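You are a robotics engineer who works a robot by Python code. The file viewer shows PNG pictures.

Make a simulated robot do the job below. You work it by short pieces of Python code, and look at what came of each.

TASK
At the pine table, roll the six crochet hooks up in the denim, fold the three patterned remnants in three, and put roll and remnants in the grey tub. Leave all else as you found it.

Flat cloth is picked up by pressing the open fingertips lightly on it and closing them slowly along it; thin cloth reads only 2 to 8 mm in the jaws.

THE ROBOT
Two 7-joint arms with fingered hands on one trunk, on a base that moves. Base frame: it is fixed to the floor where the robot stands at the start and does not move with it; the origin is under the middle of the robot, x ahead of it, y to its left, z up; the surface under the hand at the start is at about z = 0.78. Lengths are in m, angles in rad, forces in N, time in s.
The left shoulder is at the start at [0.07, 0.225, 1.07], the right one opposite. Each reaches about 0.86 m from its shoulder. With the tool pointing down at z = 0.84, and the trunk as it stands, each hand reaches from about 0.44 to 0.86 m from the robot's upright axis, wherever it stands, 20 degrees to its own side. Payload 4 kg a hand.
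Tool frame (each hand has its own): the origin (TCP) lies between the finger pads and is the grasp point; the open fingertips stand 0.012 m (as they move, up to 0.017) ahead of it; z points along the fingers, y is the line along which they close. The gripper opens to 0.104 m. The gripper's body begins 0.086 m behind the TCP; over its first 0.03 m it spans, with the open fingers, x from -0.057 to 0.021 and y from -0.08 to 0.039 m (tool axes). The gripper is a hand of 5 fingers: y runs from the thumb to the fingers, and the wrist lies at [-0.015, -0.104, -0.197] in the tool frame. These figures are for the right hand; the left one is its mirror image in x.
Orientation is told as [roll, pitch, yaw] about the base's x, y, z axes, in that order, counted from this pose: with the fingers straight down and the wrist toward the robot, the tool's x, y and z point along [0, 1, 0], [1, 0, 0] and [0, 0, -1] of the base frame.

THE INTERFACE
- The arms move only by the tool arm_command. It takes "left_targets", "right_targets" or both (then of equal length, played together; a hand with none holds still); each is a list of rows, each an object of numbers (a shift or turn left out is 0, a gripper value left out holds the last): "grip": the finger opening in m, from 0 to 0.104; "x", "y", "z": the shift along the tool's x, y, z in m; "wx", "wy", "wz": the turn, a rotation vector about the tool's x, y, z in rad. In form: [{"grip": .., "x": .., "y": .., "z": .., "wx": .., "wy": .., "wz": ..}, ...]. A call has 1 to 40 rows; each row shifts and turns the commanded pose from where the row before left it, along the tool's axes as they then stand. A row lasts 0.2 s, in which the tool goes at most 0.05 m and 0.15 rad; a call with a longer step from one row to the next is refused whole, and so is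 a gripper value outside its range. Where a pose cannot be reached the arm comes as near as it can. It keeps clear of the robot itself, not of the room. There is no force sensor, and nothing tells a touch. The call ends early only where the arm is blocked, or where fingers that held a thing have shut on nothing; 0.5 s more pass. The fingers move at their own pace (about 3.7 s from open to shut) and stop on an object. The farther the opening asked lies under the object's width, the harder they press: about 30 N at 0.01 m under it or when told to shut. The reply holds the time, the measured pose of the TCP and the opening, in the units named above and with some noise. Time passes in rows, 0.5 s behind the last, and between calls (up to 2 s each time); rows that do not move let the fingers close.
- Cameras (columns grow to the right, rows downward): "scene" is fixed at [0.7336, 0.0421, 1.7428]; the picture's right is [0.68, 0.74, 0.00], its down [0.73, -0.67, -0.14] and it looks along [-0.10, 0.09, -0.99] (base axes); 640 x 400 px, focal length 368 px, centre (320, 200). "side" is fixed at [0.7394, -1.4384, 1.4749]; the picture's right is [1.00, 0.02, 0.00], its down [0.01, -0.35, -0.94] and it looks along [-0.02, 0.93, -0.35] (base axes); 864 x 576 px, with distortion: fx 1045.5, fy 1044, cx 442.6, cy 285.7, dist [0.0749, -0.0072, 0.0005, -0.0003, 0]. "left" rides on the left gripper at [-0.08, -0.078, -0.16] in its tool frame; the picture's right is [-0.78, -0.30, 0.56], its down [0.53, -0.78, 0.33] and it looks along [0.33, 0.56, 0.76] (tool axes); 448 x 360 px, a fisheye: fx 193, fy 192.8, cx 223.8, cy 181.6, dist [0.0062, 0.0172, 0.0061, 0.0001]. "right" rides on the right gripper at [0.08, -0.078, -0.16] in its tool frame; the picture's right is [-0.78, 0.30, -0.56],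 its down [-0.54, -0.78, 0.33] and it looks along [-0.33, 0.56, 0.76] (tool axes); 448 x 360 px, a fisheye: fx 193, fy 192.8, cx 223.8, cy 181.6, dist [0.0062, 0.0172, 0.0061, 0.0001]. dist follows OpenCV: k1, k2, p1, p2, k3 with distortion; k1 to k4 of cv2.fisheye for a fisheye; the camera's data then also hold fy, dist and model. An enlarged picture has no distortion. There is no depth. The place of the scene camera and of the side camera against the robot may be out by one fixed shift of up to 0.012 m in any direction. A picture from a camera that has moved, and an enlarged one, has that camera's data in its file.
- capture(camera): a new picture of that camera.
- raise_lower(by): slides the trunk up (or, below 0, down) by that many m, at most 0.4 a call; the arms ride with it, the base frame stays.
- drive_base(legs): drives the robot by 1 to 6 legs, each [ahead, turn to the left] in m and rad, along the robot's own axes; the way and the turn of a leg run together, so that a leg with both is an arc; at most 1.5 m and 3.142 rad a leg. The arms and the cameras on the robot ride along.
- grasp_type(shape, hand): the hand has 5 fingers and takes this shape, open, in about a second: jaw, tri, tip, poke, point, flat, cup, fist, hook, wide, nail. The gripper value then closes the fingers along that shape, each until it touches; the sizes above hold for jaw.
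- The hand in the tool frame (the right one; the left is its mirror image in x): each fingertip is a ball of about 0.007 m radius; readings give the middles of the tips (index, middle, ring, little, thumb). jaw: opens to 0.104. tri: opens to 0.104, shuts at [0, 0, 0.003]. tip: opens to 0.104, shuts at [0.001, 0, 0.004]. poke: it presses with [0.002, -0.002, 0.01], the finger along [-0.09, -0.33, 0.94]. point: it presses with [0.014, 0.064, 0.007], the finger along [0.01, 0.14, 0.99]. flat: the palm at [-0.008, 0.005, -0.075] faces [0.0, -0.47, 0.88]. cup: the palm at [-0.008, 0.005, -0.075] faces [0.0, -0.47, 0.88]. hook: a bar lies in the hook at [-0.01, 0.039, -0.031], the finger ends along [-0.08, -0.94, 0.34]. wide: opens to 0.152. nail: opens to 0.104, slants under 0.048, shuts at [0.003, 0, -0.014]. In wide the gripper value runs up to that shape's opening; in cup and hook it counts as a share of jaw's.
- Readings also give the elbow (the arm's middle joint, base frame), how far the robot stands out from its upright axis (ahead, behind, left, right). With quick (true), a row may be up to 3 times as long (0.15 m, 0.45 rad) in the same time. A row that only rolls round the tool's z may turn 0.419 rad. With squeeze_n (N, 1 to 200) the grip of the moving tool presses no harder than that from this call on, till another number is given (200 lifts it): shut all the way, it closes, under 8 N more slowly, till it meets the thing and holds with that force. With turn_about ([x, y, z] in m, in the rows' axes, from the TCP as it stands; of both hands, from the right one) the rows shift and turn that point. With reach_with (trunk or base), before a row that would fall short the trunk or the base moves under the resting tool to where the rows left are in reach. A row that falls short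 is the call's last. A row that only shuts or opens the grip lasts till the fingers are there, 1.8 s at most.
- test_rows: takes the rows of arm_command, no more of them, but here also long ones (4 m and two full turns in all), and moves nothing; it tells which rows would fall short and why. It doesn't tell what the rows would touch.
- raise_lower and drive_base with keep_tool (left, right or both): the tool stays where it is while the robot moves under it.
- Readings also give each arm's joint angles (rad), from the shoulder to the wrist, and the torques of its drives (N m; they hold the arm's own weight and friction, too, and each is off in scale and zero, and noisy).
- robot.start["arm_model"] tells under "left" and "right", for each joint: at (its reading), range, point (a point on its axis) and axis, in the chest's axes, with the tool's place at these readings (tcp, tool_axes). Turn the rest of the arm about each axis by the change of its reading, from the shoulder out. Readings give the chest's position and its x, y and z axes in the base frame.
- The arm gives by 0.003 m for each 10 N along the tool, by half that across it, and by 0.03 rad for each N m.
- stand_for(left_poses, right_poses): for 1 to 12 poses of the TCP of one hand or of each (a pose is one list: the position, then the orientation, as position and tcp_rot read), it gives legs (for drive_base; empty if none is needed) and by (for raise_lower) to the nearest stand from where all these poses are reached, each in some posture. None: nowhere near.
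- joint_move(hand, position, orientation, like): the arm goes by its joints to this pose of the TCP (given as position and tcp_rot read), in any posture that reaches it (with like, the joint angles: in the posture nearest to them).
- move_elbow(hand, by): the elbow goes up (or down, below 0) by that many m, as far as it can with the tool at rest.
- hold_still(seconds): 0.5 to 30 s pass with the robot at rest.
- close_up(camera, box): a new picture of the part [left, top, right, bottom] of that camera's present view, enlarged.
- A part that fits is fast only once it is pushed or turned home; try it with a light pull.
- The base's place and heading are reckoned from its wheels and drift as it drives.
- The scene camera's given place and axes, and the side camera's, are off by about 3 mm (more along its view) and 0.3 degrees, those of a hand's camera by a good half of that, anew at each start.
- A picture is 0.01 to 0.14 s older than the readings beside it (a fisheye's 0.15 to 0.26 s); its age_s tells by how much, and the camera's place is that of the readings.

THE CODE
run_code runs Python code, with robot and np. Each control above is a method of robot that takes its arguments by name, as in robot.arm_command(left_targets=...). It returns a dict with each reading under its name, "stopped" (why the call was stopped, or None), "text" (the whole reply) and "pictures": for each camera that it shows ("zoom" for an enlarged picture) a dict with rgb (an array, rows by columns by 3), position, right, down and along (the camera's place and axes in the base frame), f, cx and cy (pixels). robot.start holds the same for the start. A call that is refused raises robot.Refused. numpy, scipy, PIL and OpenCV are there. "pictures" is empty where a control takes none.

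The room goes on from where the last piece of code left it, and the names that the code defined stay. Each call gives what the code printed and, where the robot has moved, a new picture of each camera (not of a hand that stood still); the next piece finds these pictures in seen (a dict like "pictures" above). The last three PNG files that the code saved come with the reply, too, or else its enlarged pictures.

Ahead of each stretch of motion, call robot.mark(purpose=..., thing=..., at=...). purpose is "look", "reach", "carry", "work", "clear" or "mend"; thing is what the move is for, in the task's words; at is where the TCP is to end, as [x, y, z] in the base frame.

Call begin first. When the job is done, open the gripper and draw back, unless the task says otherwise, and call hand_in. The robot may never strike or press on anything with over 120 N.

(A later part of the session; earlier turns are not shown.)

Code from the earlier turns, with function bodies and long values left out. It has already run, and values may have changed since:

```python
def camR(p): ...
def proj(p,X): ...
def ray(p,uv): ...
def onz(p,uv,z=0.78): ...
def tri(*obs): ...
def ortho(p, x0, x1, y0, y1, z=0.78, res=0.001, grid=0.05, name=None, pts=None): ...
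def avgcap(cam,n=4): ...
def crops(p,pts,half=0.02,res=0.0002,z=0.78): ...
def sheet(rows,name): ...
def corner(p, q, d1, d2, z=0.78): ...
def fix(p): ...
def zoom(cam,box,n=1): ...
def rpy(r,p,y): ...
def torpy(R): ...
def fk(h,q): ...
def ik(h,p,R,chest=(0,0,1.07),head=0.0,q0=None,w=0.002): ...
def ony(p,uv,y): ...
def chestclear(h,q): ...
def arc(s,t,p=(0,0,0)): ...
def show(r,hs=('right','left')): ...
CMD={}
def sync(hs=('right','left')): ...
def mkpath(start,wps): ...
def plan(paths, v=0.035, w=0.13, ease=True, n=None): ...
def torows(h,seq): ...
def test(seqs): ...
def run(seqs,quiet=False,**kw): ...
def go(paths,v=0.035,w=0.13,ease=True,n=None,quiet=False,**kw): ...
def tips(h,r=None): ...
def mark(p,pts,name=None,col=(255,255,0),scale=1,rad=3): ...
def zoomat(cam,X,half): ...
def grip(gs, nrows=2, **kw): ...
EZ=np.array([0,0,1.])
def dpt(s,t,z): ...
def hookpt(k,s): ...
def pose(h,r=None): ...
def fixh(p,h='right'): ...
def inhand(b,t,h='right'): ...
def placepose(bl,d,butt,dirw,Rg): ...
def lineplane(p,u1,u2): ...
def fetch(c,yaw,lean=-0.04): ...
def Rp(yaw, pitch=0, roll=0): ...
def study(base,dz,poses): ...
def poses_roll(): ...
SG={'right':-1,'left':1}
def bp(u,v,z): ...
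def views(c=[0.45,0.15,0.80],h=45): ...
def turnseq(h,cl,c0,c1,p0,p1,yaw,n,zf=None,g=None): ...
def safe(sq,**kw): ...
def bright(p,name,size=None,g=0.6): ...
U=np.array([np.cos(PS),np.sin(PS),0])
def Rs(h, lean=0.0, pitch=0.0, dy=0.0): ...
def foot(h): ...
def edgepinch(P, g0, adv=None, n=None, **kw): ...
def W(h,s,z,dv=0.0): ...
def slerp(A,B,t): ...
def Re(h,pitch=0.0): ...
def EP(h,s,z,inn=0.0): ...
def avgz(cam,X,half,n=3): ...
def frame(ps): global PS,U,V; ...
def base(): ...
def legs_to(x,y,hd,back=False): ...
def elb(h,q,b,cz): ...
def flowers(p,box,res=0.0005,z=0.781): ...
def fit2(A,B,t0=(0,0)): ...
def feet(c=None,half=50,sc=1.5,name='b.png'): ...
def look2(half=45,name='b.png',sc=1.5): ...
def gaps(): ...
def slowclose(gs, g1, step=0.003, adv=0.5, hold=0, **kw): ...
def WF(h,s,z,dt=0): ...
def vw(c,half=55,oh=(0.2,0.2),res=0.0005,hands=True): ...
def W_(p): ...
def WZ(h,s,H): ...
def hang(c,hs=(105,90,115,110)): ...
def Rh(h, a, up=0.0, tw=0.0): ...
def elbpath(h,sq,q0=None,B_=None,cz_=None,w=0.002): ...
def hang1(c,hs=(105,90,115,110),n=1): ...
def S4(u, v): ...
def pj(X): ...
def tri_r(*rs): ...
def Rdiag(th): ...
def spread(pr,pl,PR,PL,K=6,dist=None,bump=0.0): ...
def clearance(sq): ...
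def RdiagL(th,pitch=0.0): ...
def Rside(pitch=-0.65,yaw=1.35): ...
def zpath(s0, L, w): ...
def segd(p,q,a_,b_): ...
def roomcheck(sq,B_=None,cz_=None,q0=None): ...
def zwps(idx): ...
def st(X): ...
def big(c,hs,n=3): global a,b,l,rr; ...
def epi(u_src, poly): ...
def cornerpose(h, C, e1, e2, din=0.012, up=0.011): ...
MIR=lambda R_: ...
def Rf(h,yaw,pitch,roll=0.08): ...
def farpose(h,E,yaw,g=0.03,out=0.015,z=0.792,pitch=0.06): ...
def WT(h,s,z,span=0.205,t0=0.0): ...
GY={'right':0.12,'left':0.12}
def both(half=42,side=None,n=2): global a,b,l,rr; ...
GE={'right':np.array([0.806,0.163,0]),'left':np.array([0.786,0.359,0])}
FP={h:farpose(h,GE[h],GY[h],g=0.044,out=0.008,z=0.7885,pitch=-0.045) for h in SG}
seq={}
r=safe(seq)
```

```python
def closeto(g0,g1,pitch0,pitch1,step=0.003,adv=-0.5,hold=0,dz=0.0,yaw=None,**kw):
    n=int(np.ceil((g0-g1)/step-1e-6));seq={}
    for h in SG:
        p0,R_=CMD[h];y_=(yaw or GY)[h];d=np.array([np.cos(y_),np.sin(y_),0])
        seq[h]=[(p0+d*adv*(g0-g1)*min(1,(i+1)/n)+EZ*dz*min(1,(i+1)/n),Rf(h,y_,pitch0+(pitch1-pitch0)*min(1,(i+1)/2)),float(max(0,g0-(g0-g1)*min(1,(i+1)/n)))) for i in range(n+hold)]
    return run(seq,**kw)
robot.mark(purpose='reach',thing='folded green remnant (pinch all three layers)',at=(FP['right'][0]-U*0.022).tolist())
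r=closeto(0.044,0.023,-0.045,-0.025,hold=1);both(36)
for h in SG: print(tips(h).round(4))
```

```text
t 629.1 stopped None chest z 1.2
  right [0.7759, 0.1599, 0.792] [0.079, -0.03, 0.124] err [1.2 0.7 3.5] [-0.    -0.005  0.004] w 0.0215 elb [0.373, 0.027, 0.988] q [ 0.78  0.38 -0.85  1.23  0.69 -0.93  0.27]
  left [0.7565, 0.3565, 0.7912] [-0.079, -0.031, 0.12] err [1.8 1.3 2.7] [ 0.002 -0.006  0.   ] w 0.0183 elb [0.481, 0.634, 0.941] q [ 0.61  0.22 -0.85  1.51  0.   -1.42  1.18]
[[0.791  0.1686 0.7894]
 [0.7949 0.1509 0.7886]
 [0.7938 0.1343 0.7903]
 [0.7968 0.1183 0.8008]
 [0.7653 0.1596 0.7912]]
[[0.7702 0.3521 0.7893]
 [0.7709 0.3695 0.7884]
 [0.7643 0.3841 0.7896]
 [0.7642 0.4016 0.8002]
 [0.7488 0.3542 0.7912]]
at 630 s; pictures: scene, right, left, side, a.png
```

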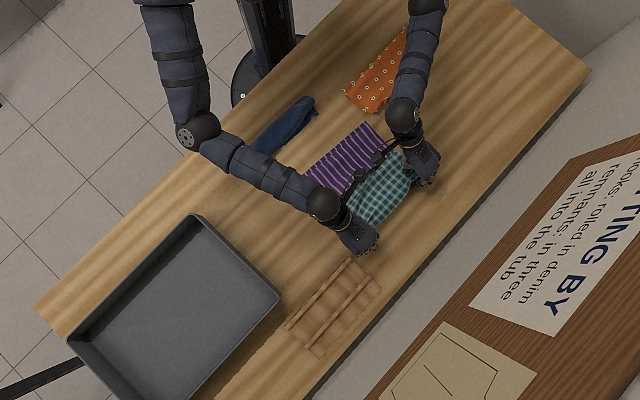

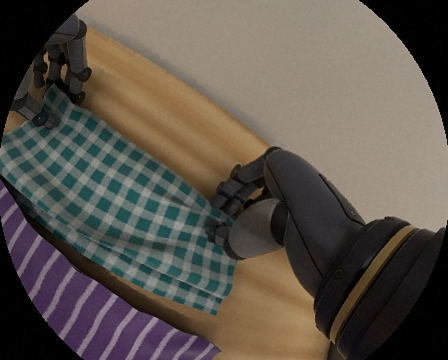

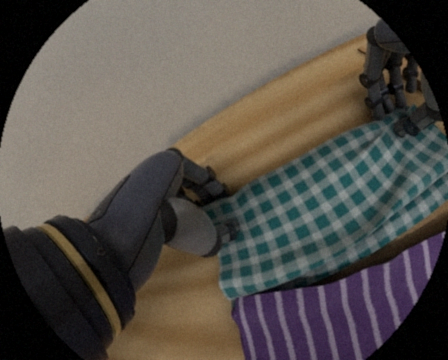

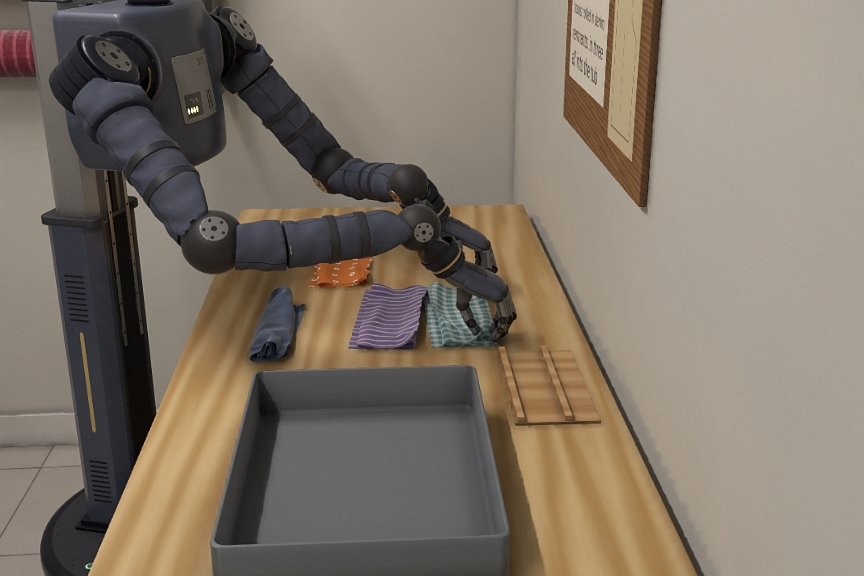

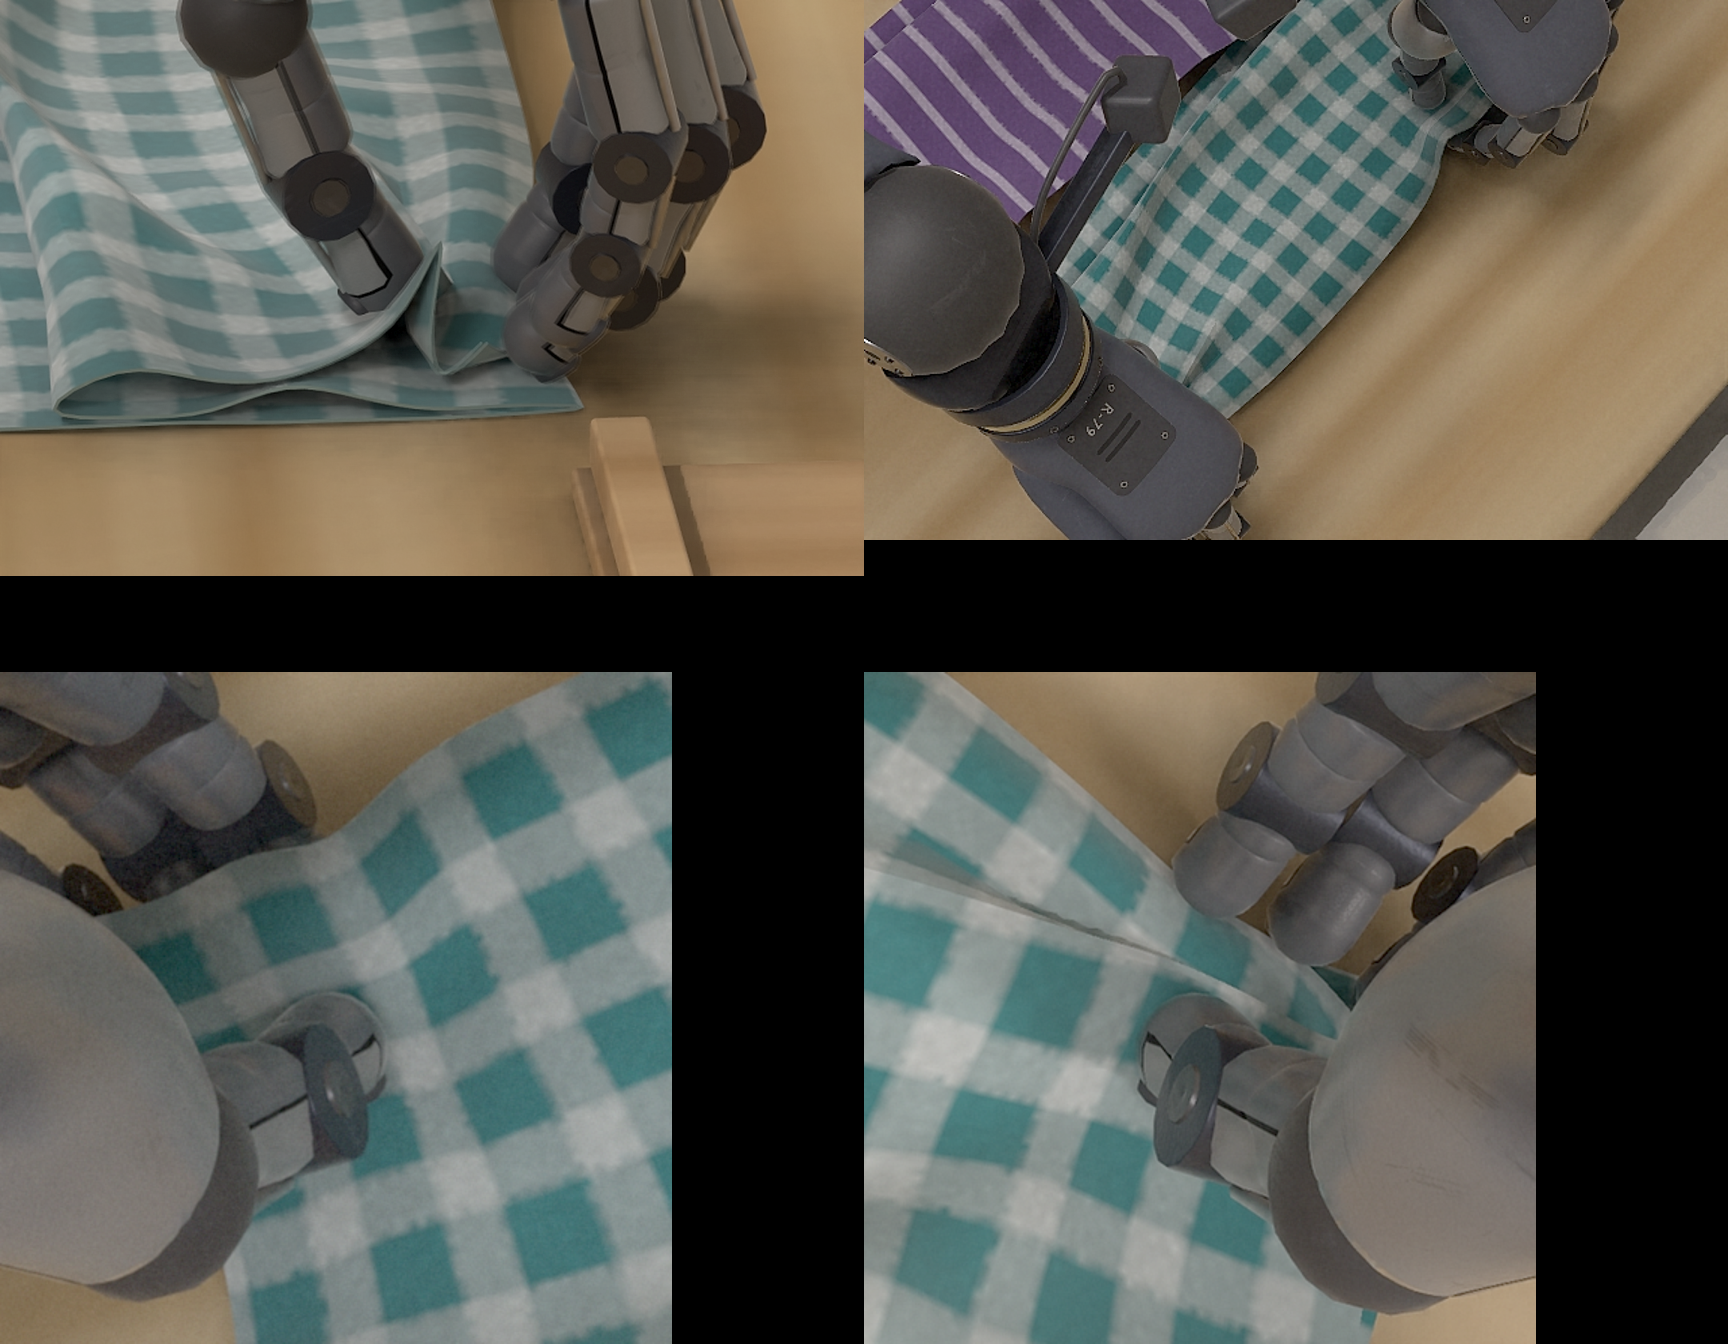

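```python
s1=W_(avgz('side',[0.745,0.14,0.79],22,3));s2=W_(avgz('scene',[0.73,0.26,0.79],42,3))
l=avgz('left',[0.73,0.27,0.79],70,3);rr=fixh(avgz('right',[0.72,0.34,0.79],40,3));a,b=s1,s2
sheet([[bright(a,None,(864,576),0.8),bright(b,None,(864,540),0.7)],[bright(l,None,(672,672),0.6),bright(rr,None,(672,672),0.6)]],'a.png')
```

```text
at 630 s; pictures: a.png
```

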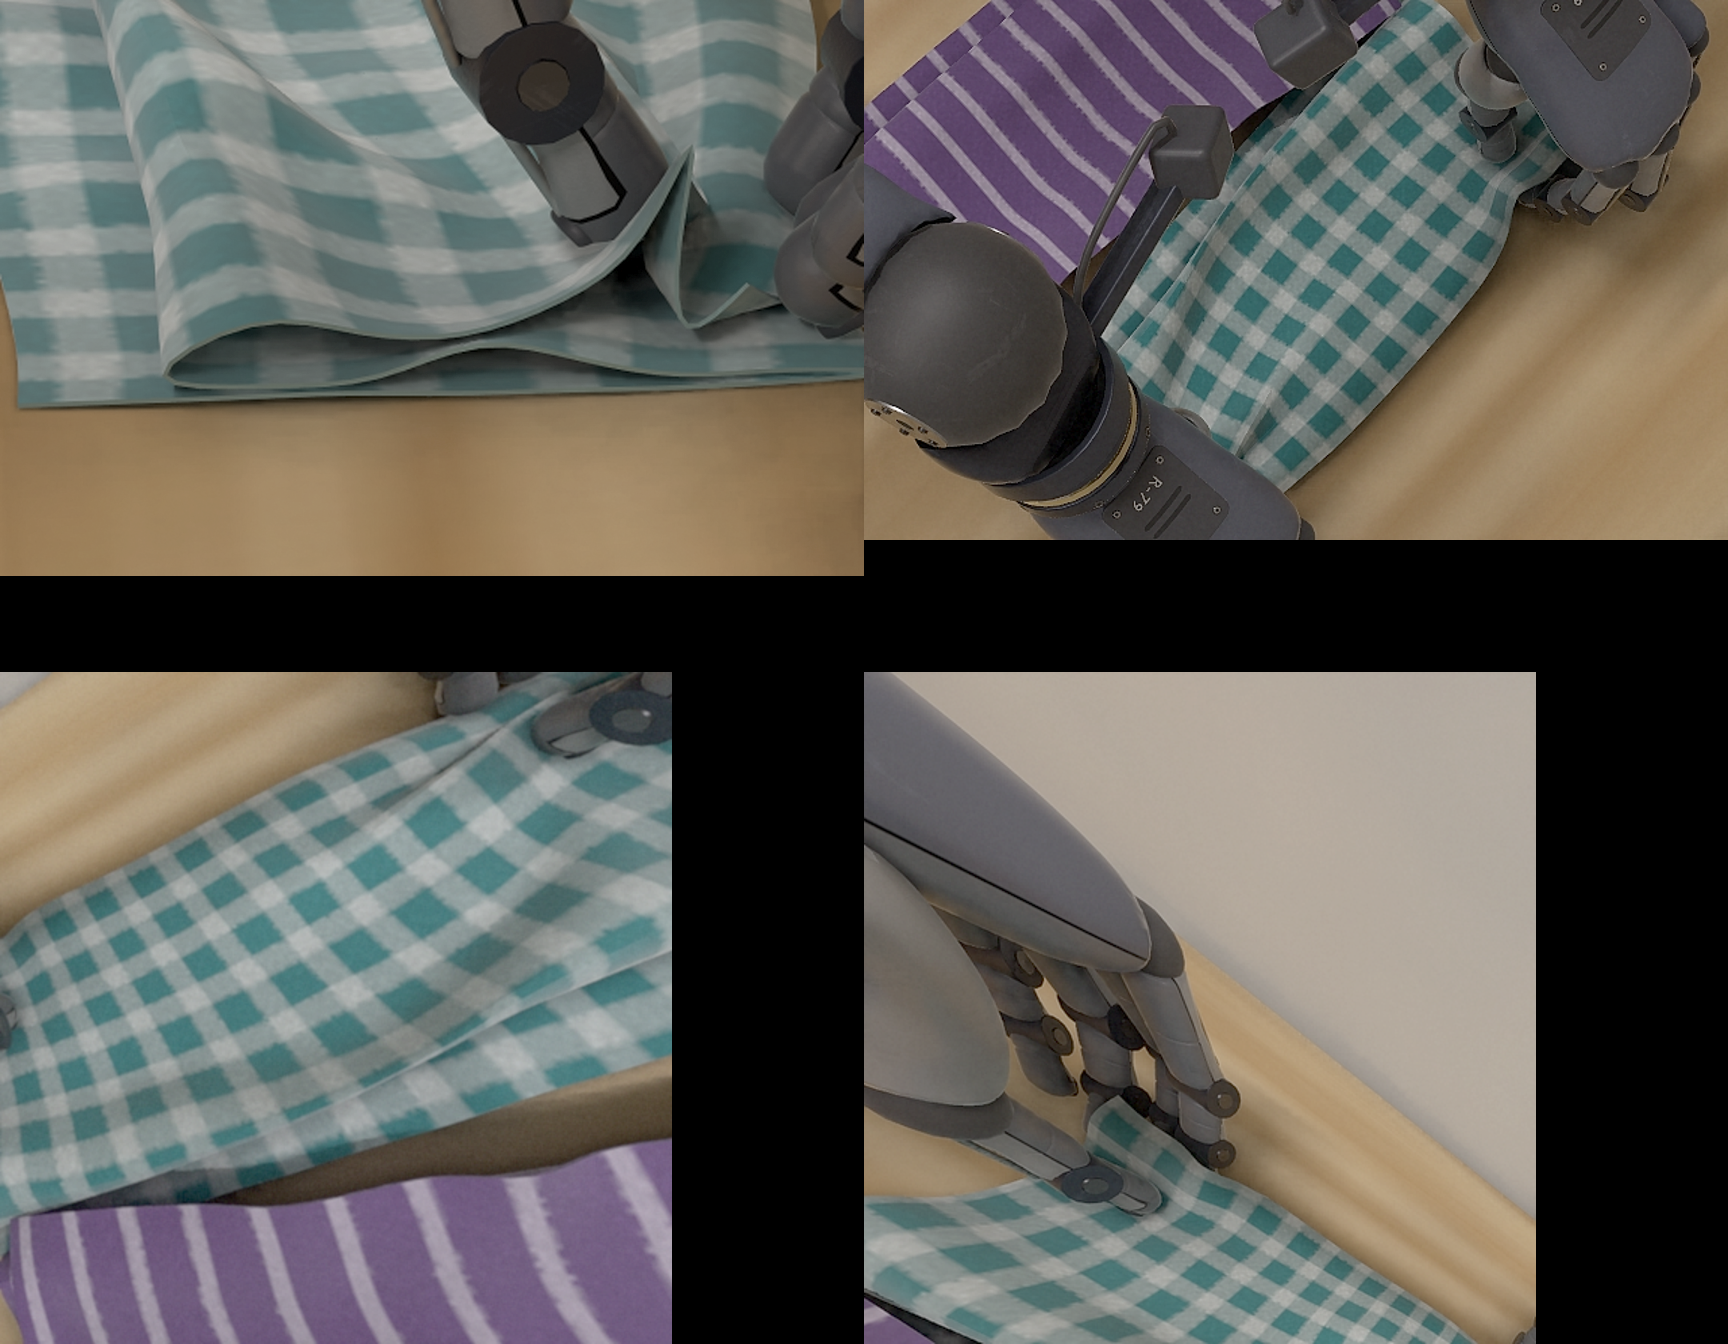

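```python
robot.mark(purpose='mend',thing='green remnant (free its crumpled top corner)',at=(CMD['right'][0]+U*0.014).tolist())
p0,R0=CMD['right'];d=np.array([np.cos(0.12),np.sin(0.12),0])
seq={'right':[(p0+d*(0.012*u+0.004*u)+EZ*0.003*min(1,3*u),R0,0.046) for u in (0.2,0.4,0.6,0.8,1.0)]}
r=safe(seq);both(36)
for h in SG: print(tips(h).round(4))
```

```text
t 631.3 stopped None chest z 1.2
  right [0.791, 0.1626, 0.7944] [0.08, -0.023, 0.124] err [0.4 1.5 2.9] [-0.     0.002  0.004] w 0.0513 elb [0.388, 0.037, 0.995] q [ 0.82  0.33 -0.85  1.14  0.71 -0.92  0.23]
[[0.8202 0.1731 0.7914]
 [0.8225 0.156  0.7905]
 [0.8251 0.1382 0.7932]
 [0.8283 0.1237 0.804 ]
 [0.7554 0.1578 0.7913]]
[[0.7718 0.3519 0.7897]
 [0.7701 0.3689 0.788 ]
 [0.762  0.3849 0.7901]
 [0.7613 0.4017 0.8003]
 [0.747  0.3541 0.7913]]
at 631 s; pictures: scene, right, side, a.png
```

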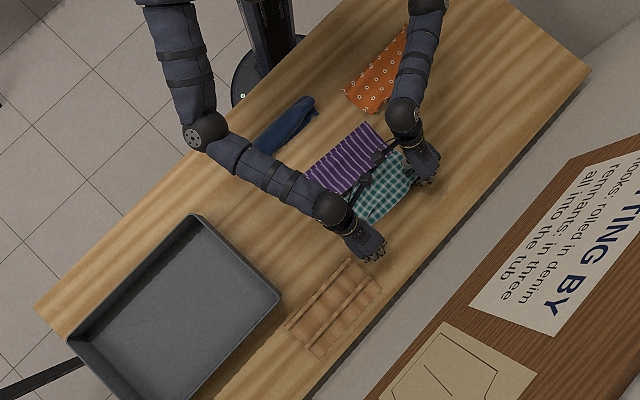

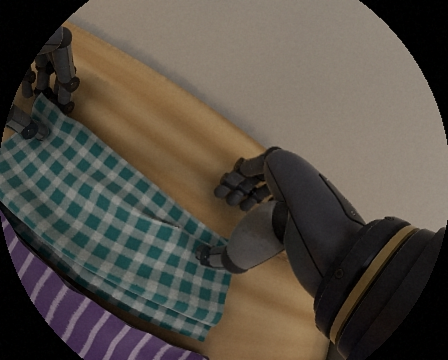

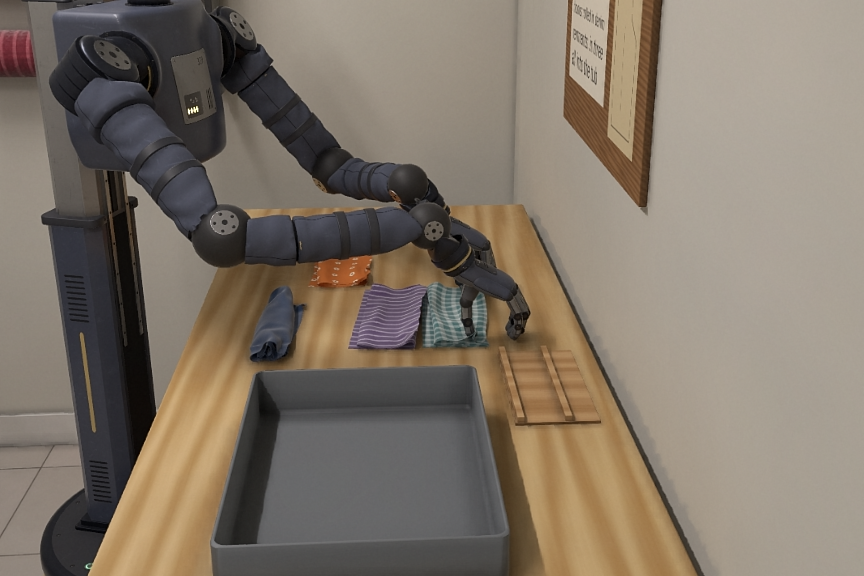

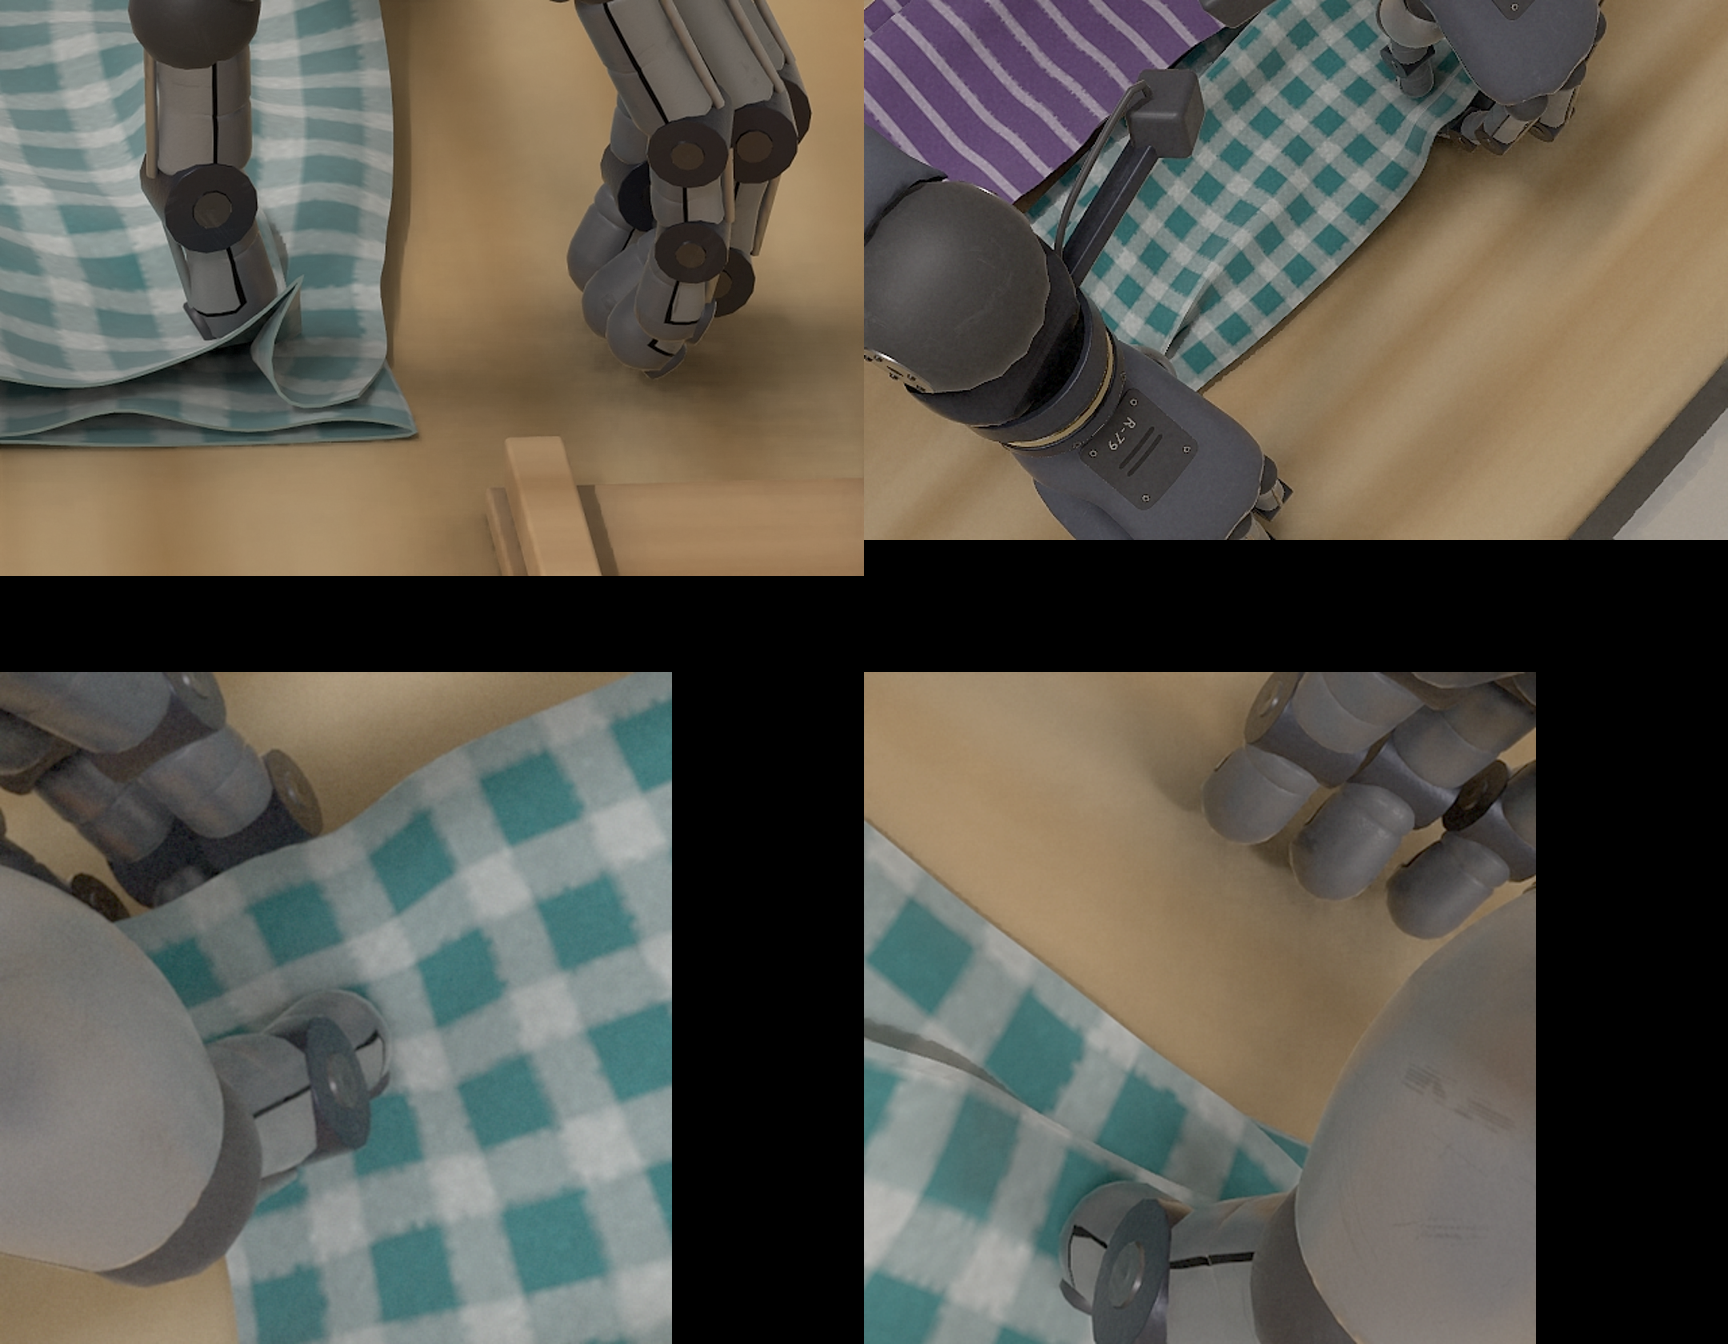

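```python
pr=pose('right')[0];pl=pose('left')[0];Rr=Rf('right',0.12,-0.03);Rl=Rf('left',0.12,-0.03)
PRp=np.array([0.7675,0.1575,0.7955]);PLp=np.array([pl[0]+0.003,pl[1],0.7975])
robot.mark(purpose='mend',thing='green remnant (take it by its top corners)',at=PRp.tolist())
R_rows=[(pr+EZ*0.008,0.04),(pr+EZ*0.012-d*0.004,0.03),(pr+EZ*0.013-d*0.008,0.022),(pr+EZ*0.013-d*0.012,0.016),(pr+EZ*0.013-d*0.016,0.014),(PRp+EZ*0.011+d*0.003,0.014),(PRp+EZ*0.008,0.014),(PRp+EZ*0.003,0.014),(PRp,0.014),(PRp,0.0),(PRp,0.0),(PRp,0.0),(PRp,0.0),(PRp,0.0)]
p0=CMD['left'][0]
L_rows=[(p0,0.023)]*7+[(p0+(PLp-p0)*0.5,0.012),(p0+(PLp-p0)*0.8,0.0)]+[(PLp,0.0)]*5
r=safe({'right':[(p,Rr,g) for p,g in R_rows],'left':[(p,Rl,g) for p,g in L_rows]},squeeze_n=25);gaps()
sq=plan({h:[(CMD[h][0]+EZ*0.045-d*0.008,CMD[h][1],0.0)] for h in SG},v=0.012);r=safe(sq);gaps();both(50,side=[0.75,0.15,0.805])
```

```text
t 634.6 stopped None chest z 1.2
  right [0.7679, 0.1583, 0.7955] [0.08, -0.035, 0.124] err [0.4 0.8 0. ] [ 0.001 -0.005  0.004] w 0.0 elb [0.365, 0.02, 0.985] q [ 0.76  0.4  -0.84  1.29  0.68 -0.94  0.28]
  left [0.7595, 0.3572, 0.7964] [-0.08, -0.03, 0.12] err [ 0.3  0.7 -1.1] [-0. -0. -0.] w 0.0026 elb [0.483, 0.634, 0.942] q [ 0.62  0.22 -0.84  1.51  0.01 -1.43  1.17]
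right i-t 0.0084 m-t 0.0129 w 0.0
left i-t 0.013 m-t 0.0144 w 0.0026
t 636.5 stopped None chest z 1.2
  right [0.7601, 0.1567, 0.8394] [0.08, -0.035, 0.124] err [ 0.5  0.2 -1.1] [ 0.001 -0.005  0.004] w 0.0 elb [0.364, 0.007, 0.995] q [ 0.79  0.45 -0.82  1.41  0.7  -1.06  0.32]
  left [0.752, 0.356, 0.8418] [-0.08, -0.03, 0.12] err [ 0.7  0.5 -0.7] [-0. -0. -0.] w 0.0023 elb [0.491, 0.633, 0.949] q [ 0.65  0.22 -0.82  1.62  0.04 -1.56  1.14]
right i-t 0.0101 m-t 0.0125 w 0.0
left i-t 0.0128 m-t 0.0135 w 0.0023
at 638 s; pictures: scene, right, left, side, a.png
```

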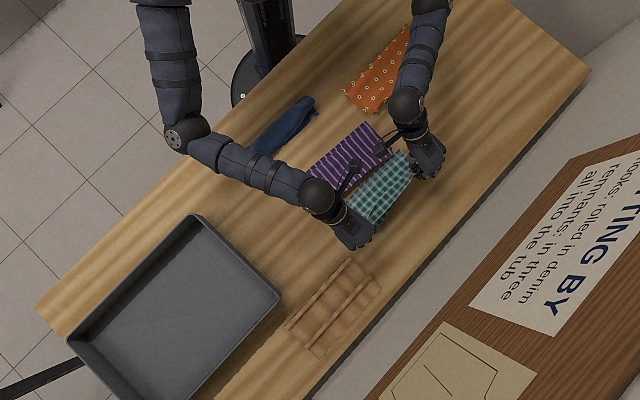

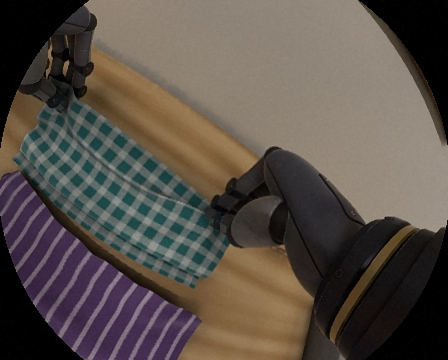

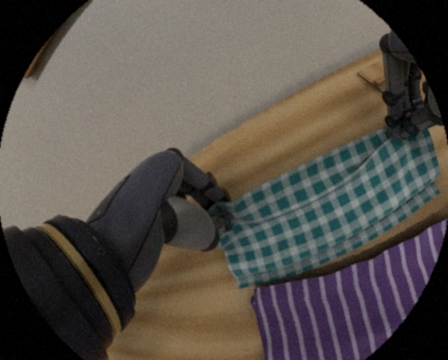

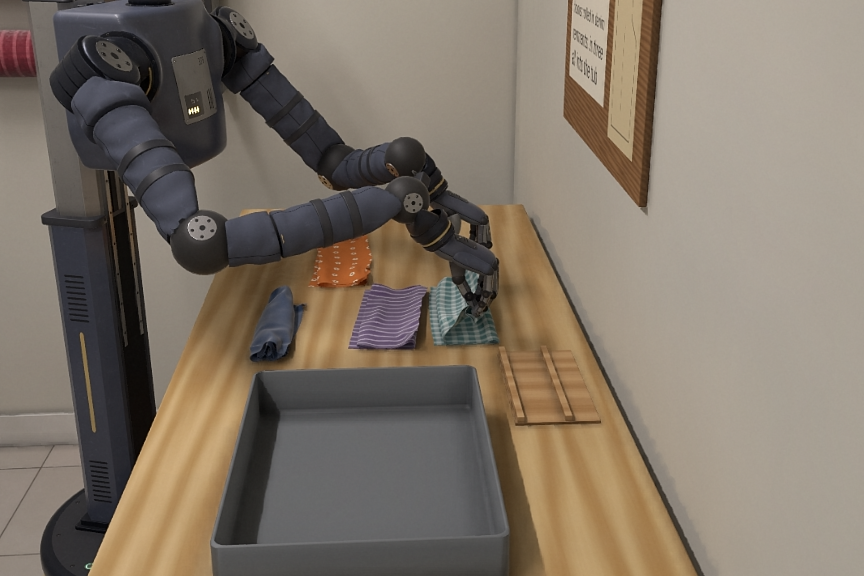

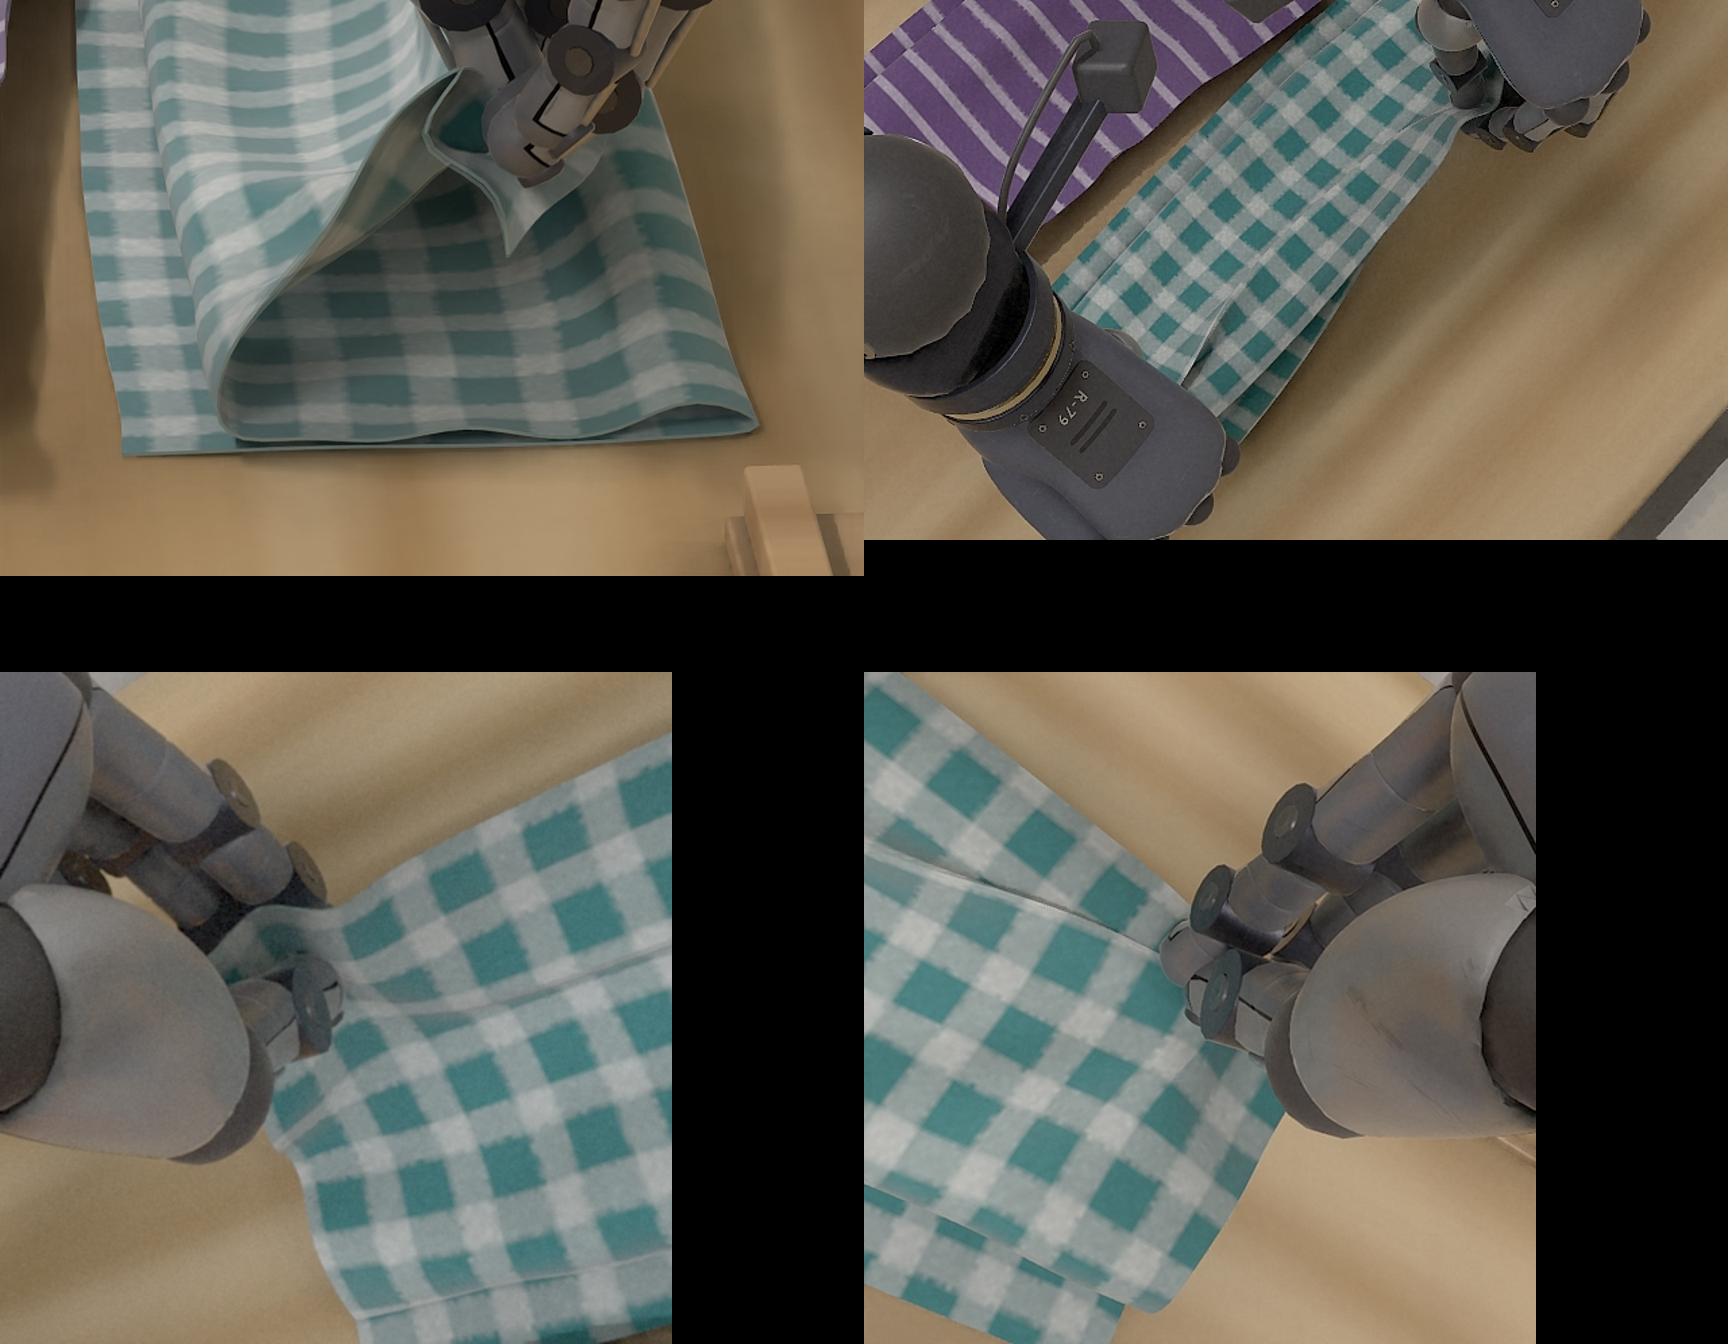

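```python
a=W_(avgz('side',[0.75,0.30,0.81],36,3));b=W_(avgz('scene',[0.75,0.33,0.80],30,3));l=avgz('left',[0.73,0.36,0.80],45,3);rr=fixh(avgz('right',[0.74,0.35,0.81],32,3))
sheet([[bright(a,None,(864,576),0.8),bright(b,None,(864,540),0.7)],[bright(l,None,(672,672),0.6),bright(rr,None,(672,672),0.6)]],'a.png')
```

```text
at 638 s; pictures: a.png
```

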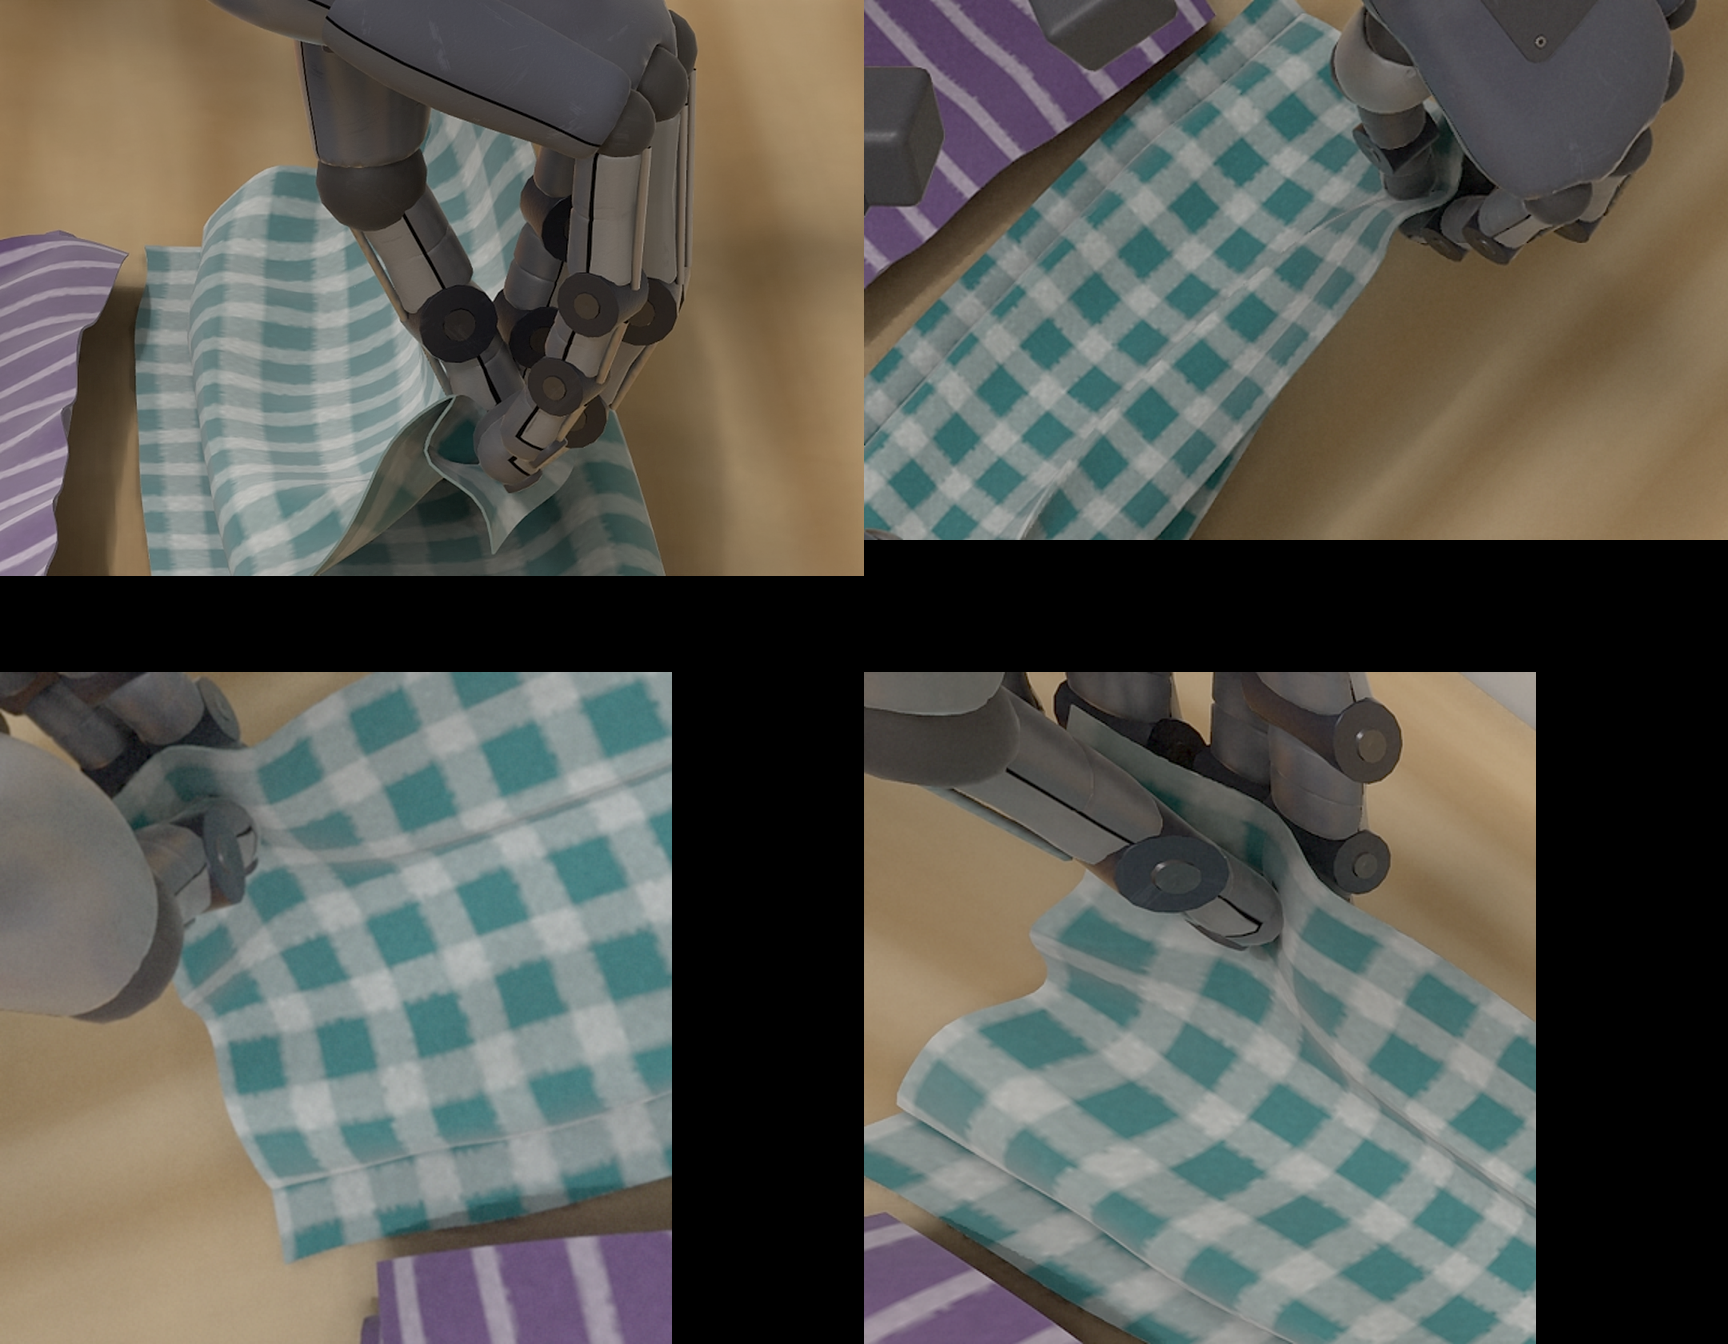

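```python
robot.mark(purpose='carry',thing='green remnant',at=(CMD['right'][0]+EZ*0.07-d*0.03).tolist())
sq=plan({h:[(CMD[h][0]+EZ*0.07-d*0.022,CMD[h][1],0.0)] for h in SG},v=0.016);r=safe(sq);gaps()
big([0.74,0.26,0.84],(55,45,70,70),2)
```

```text
t 639.5 stopped None chest z 1.1996
  right [0.7378, 0.1546, 0.9091] [0.079, -0.035, 0.124] err [ 0.1  0.7 -1.4] [-0.    -0.005  0.004] w 0.0 elb [0.361, -0.015, 1.013] q [ 0.83  0.52 -0.77  1.61  0.74 -1.24  0.39]
  left [0.7297, 0.3534, 0.9118] [-0.08, -0.03, 0.12] err [ 0.3  0.5 -0.7] [-0. -0. -0.] w 0.0023 elb [0.507, 0.625, 0.963] q [ 0.72  0.21 -0.79  1.78  0.08 -1.78  1.12]
right i-t 0.0101 m-t 0.0125 w 0.0
left i-t 0.0128 m-t 0.0135 w 0.0023
at 639 s; pictures: scene, right, left, side, a.png
```

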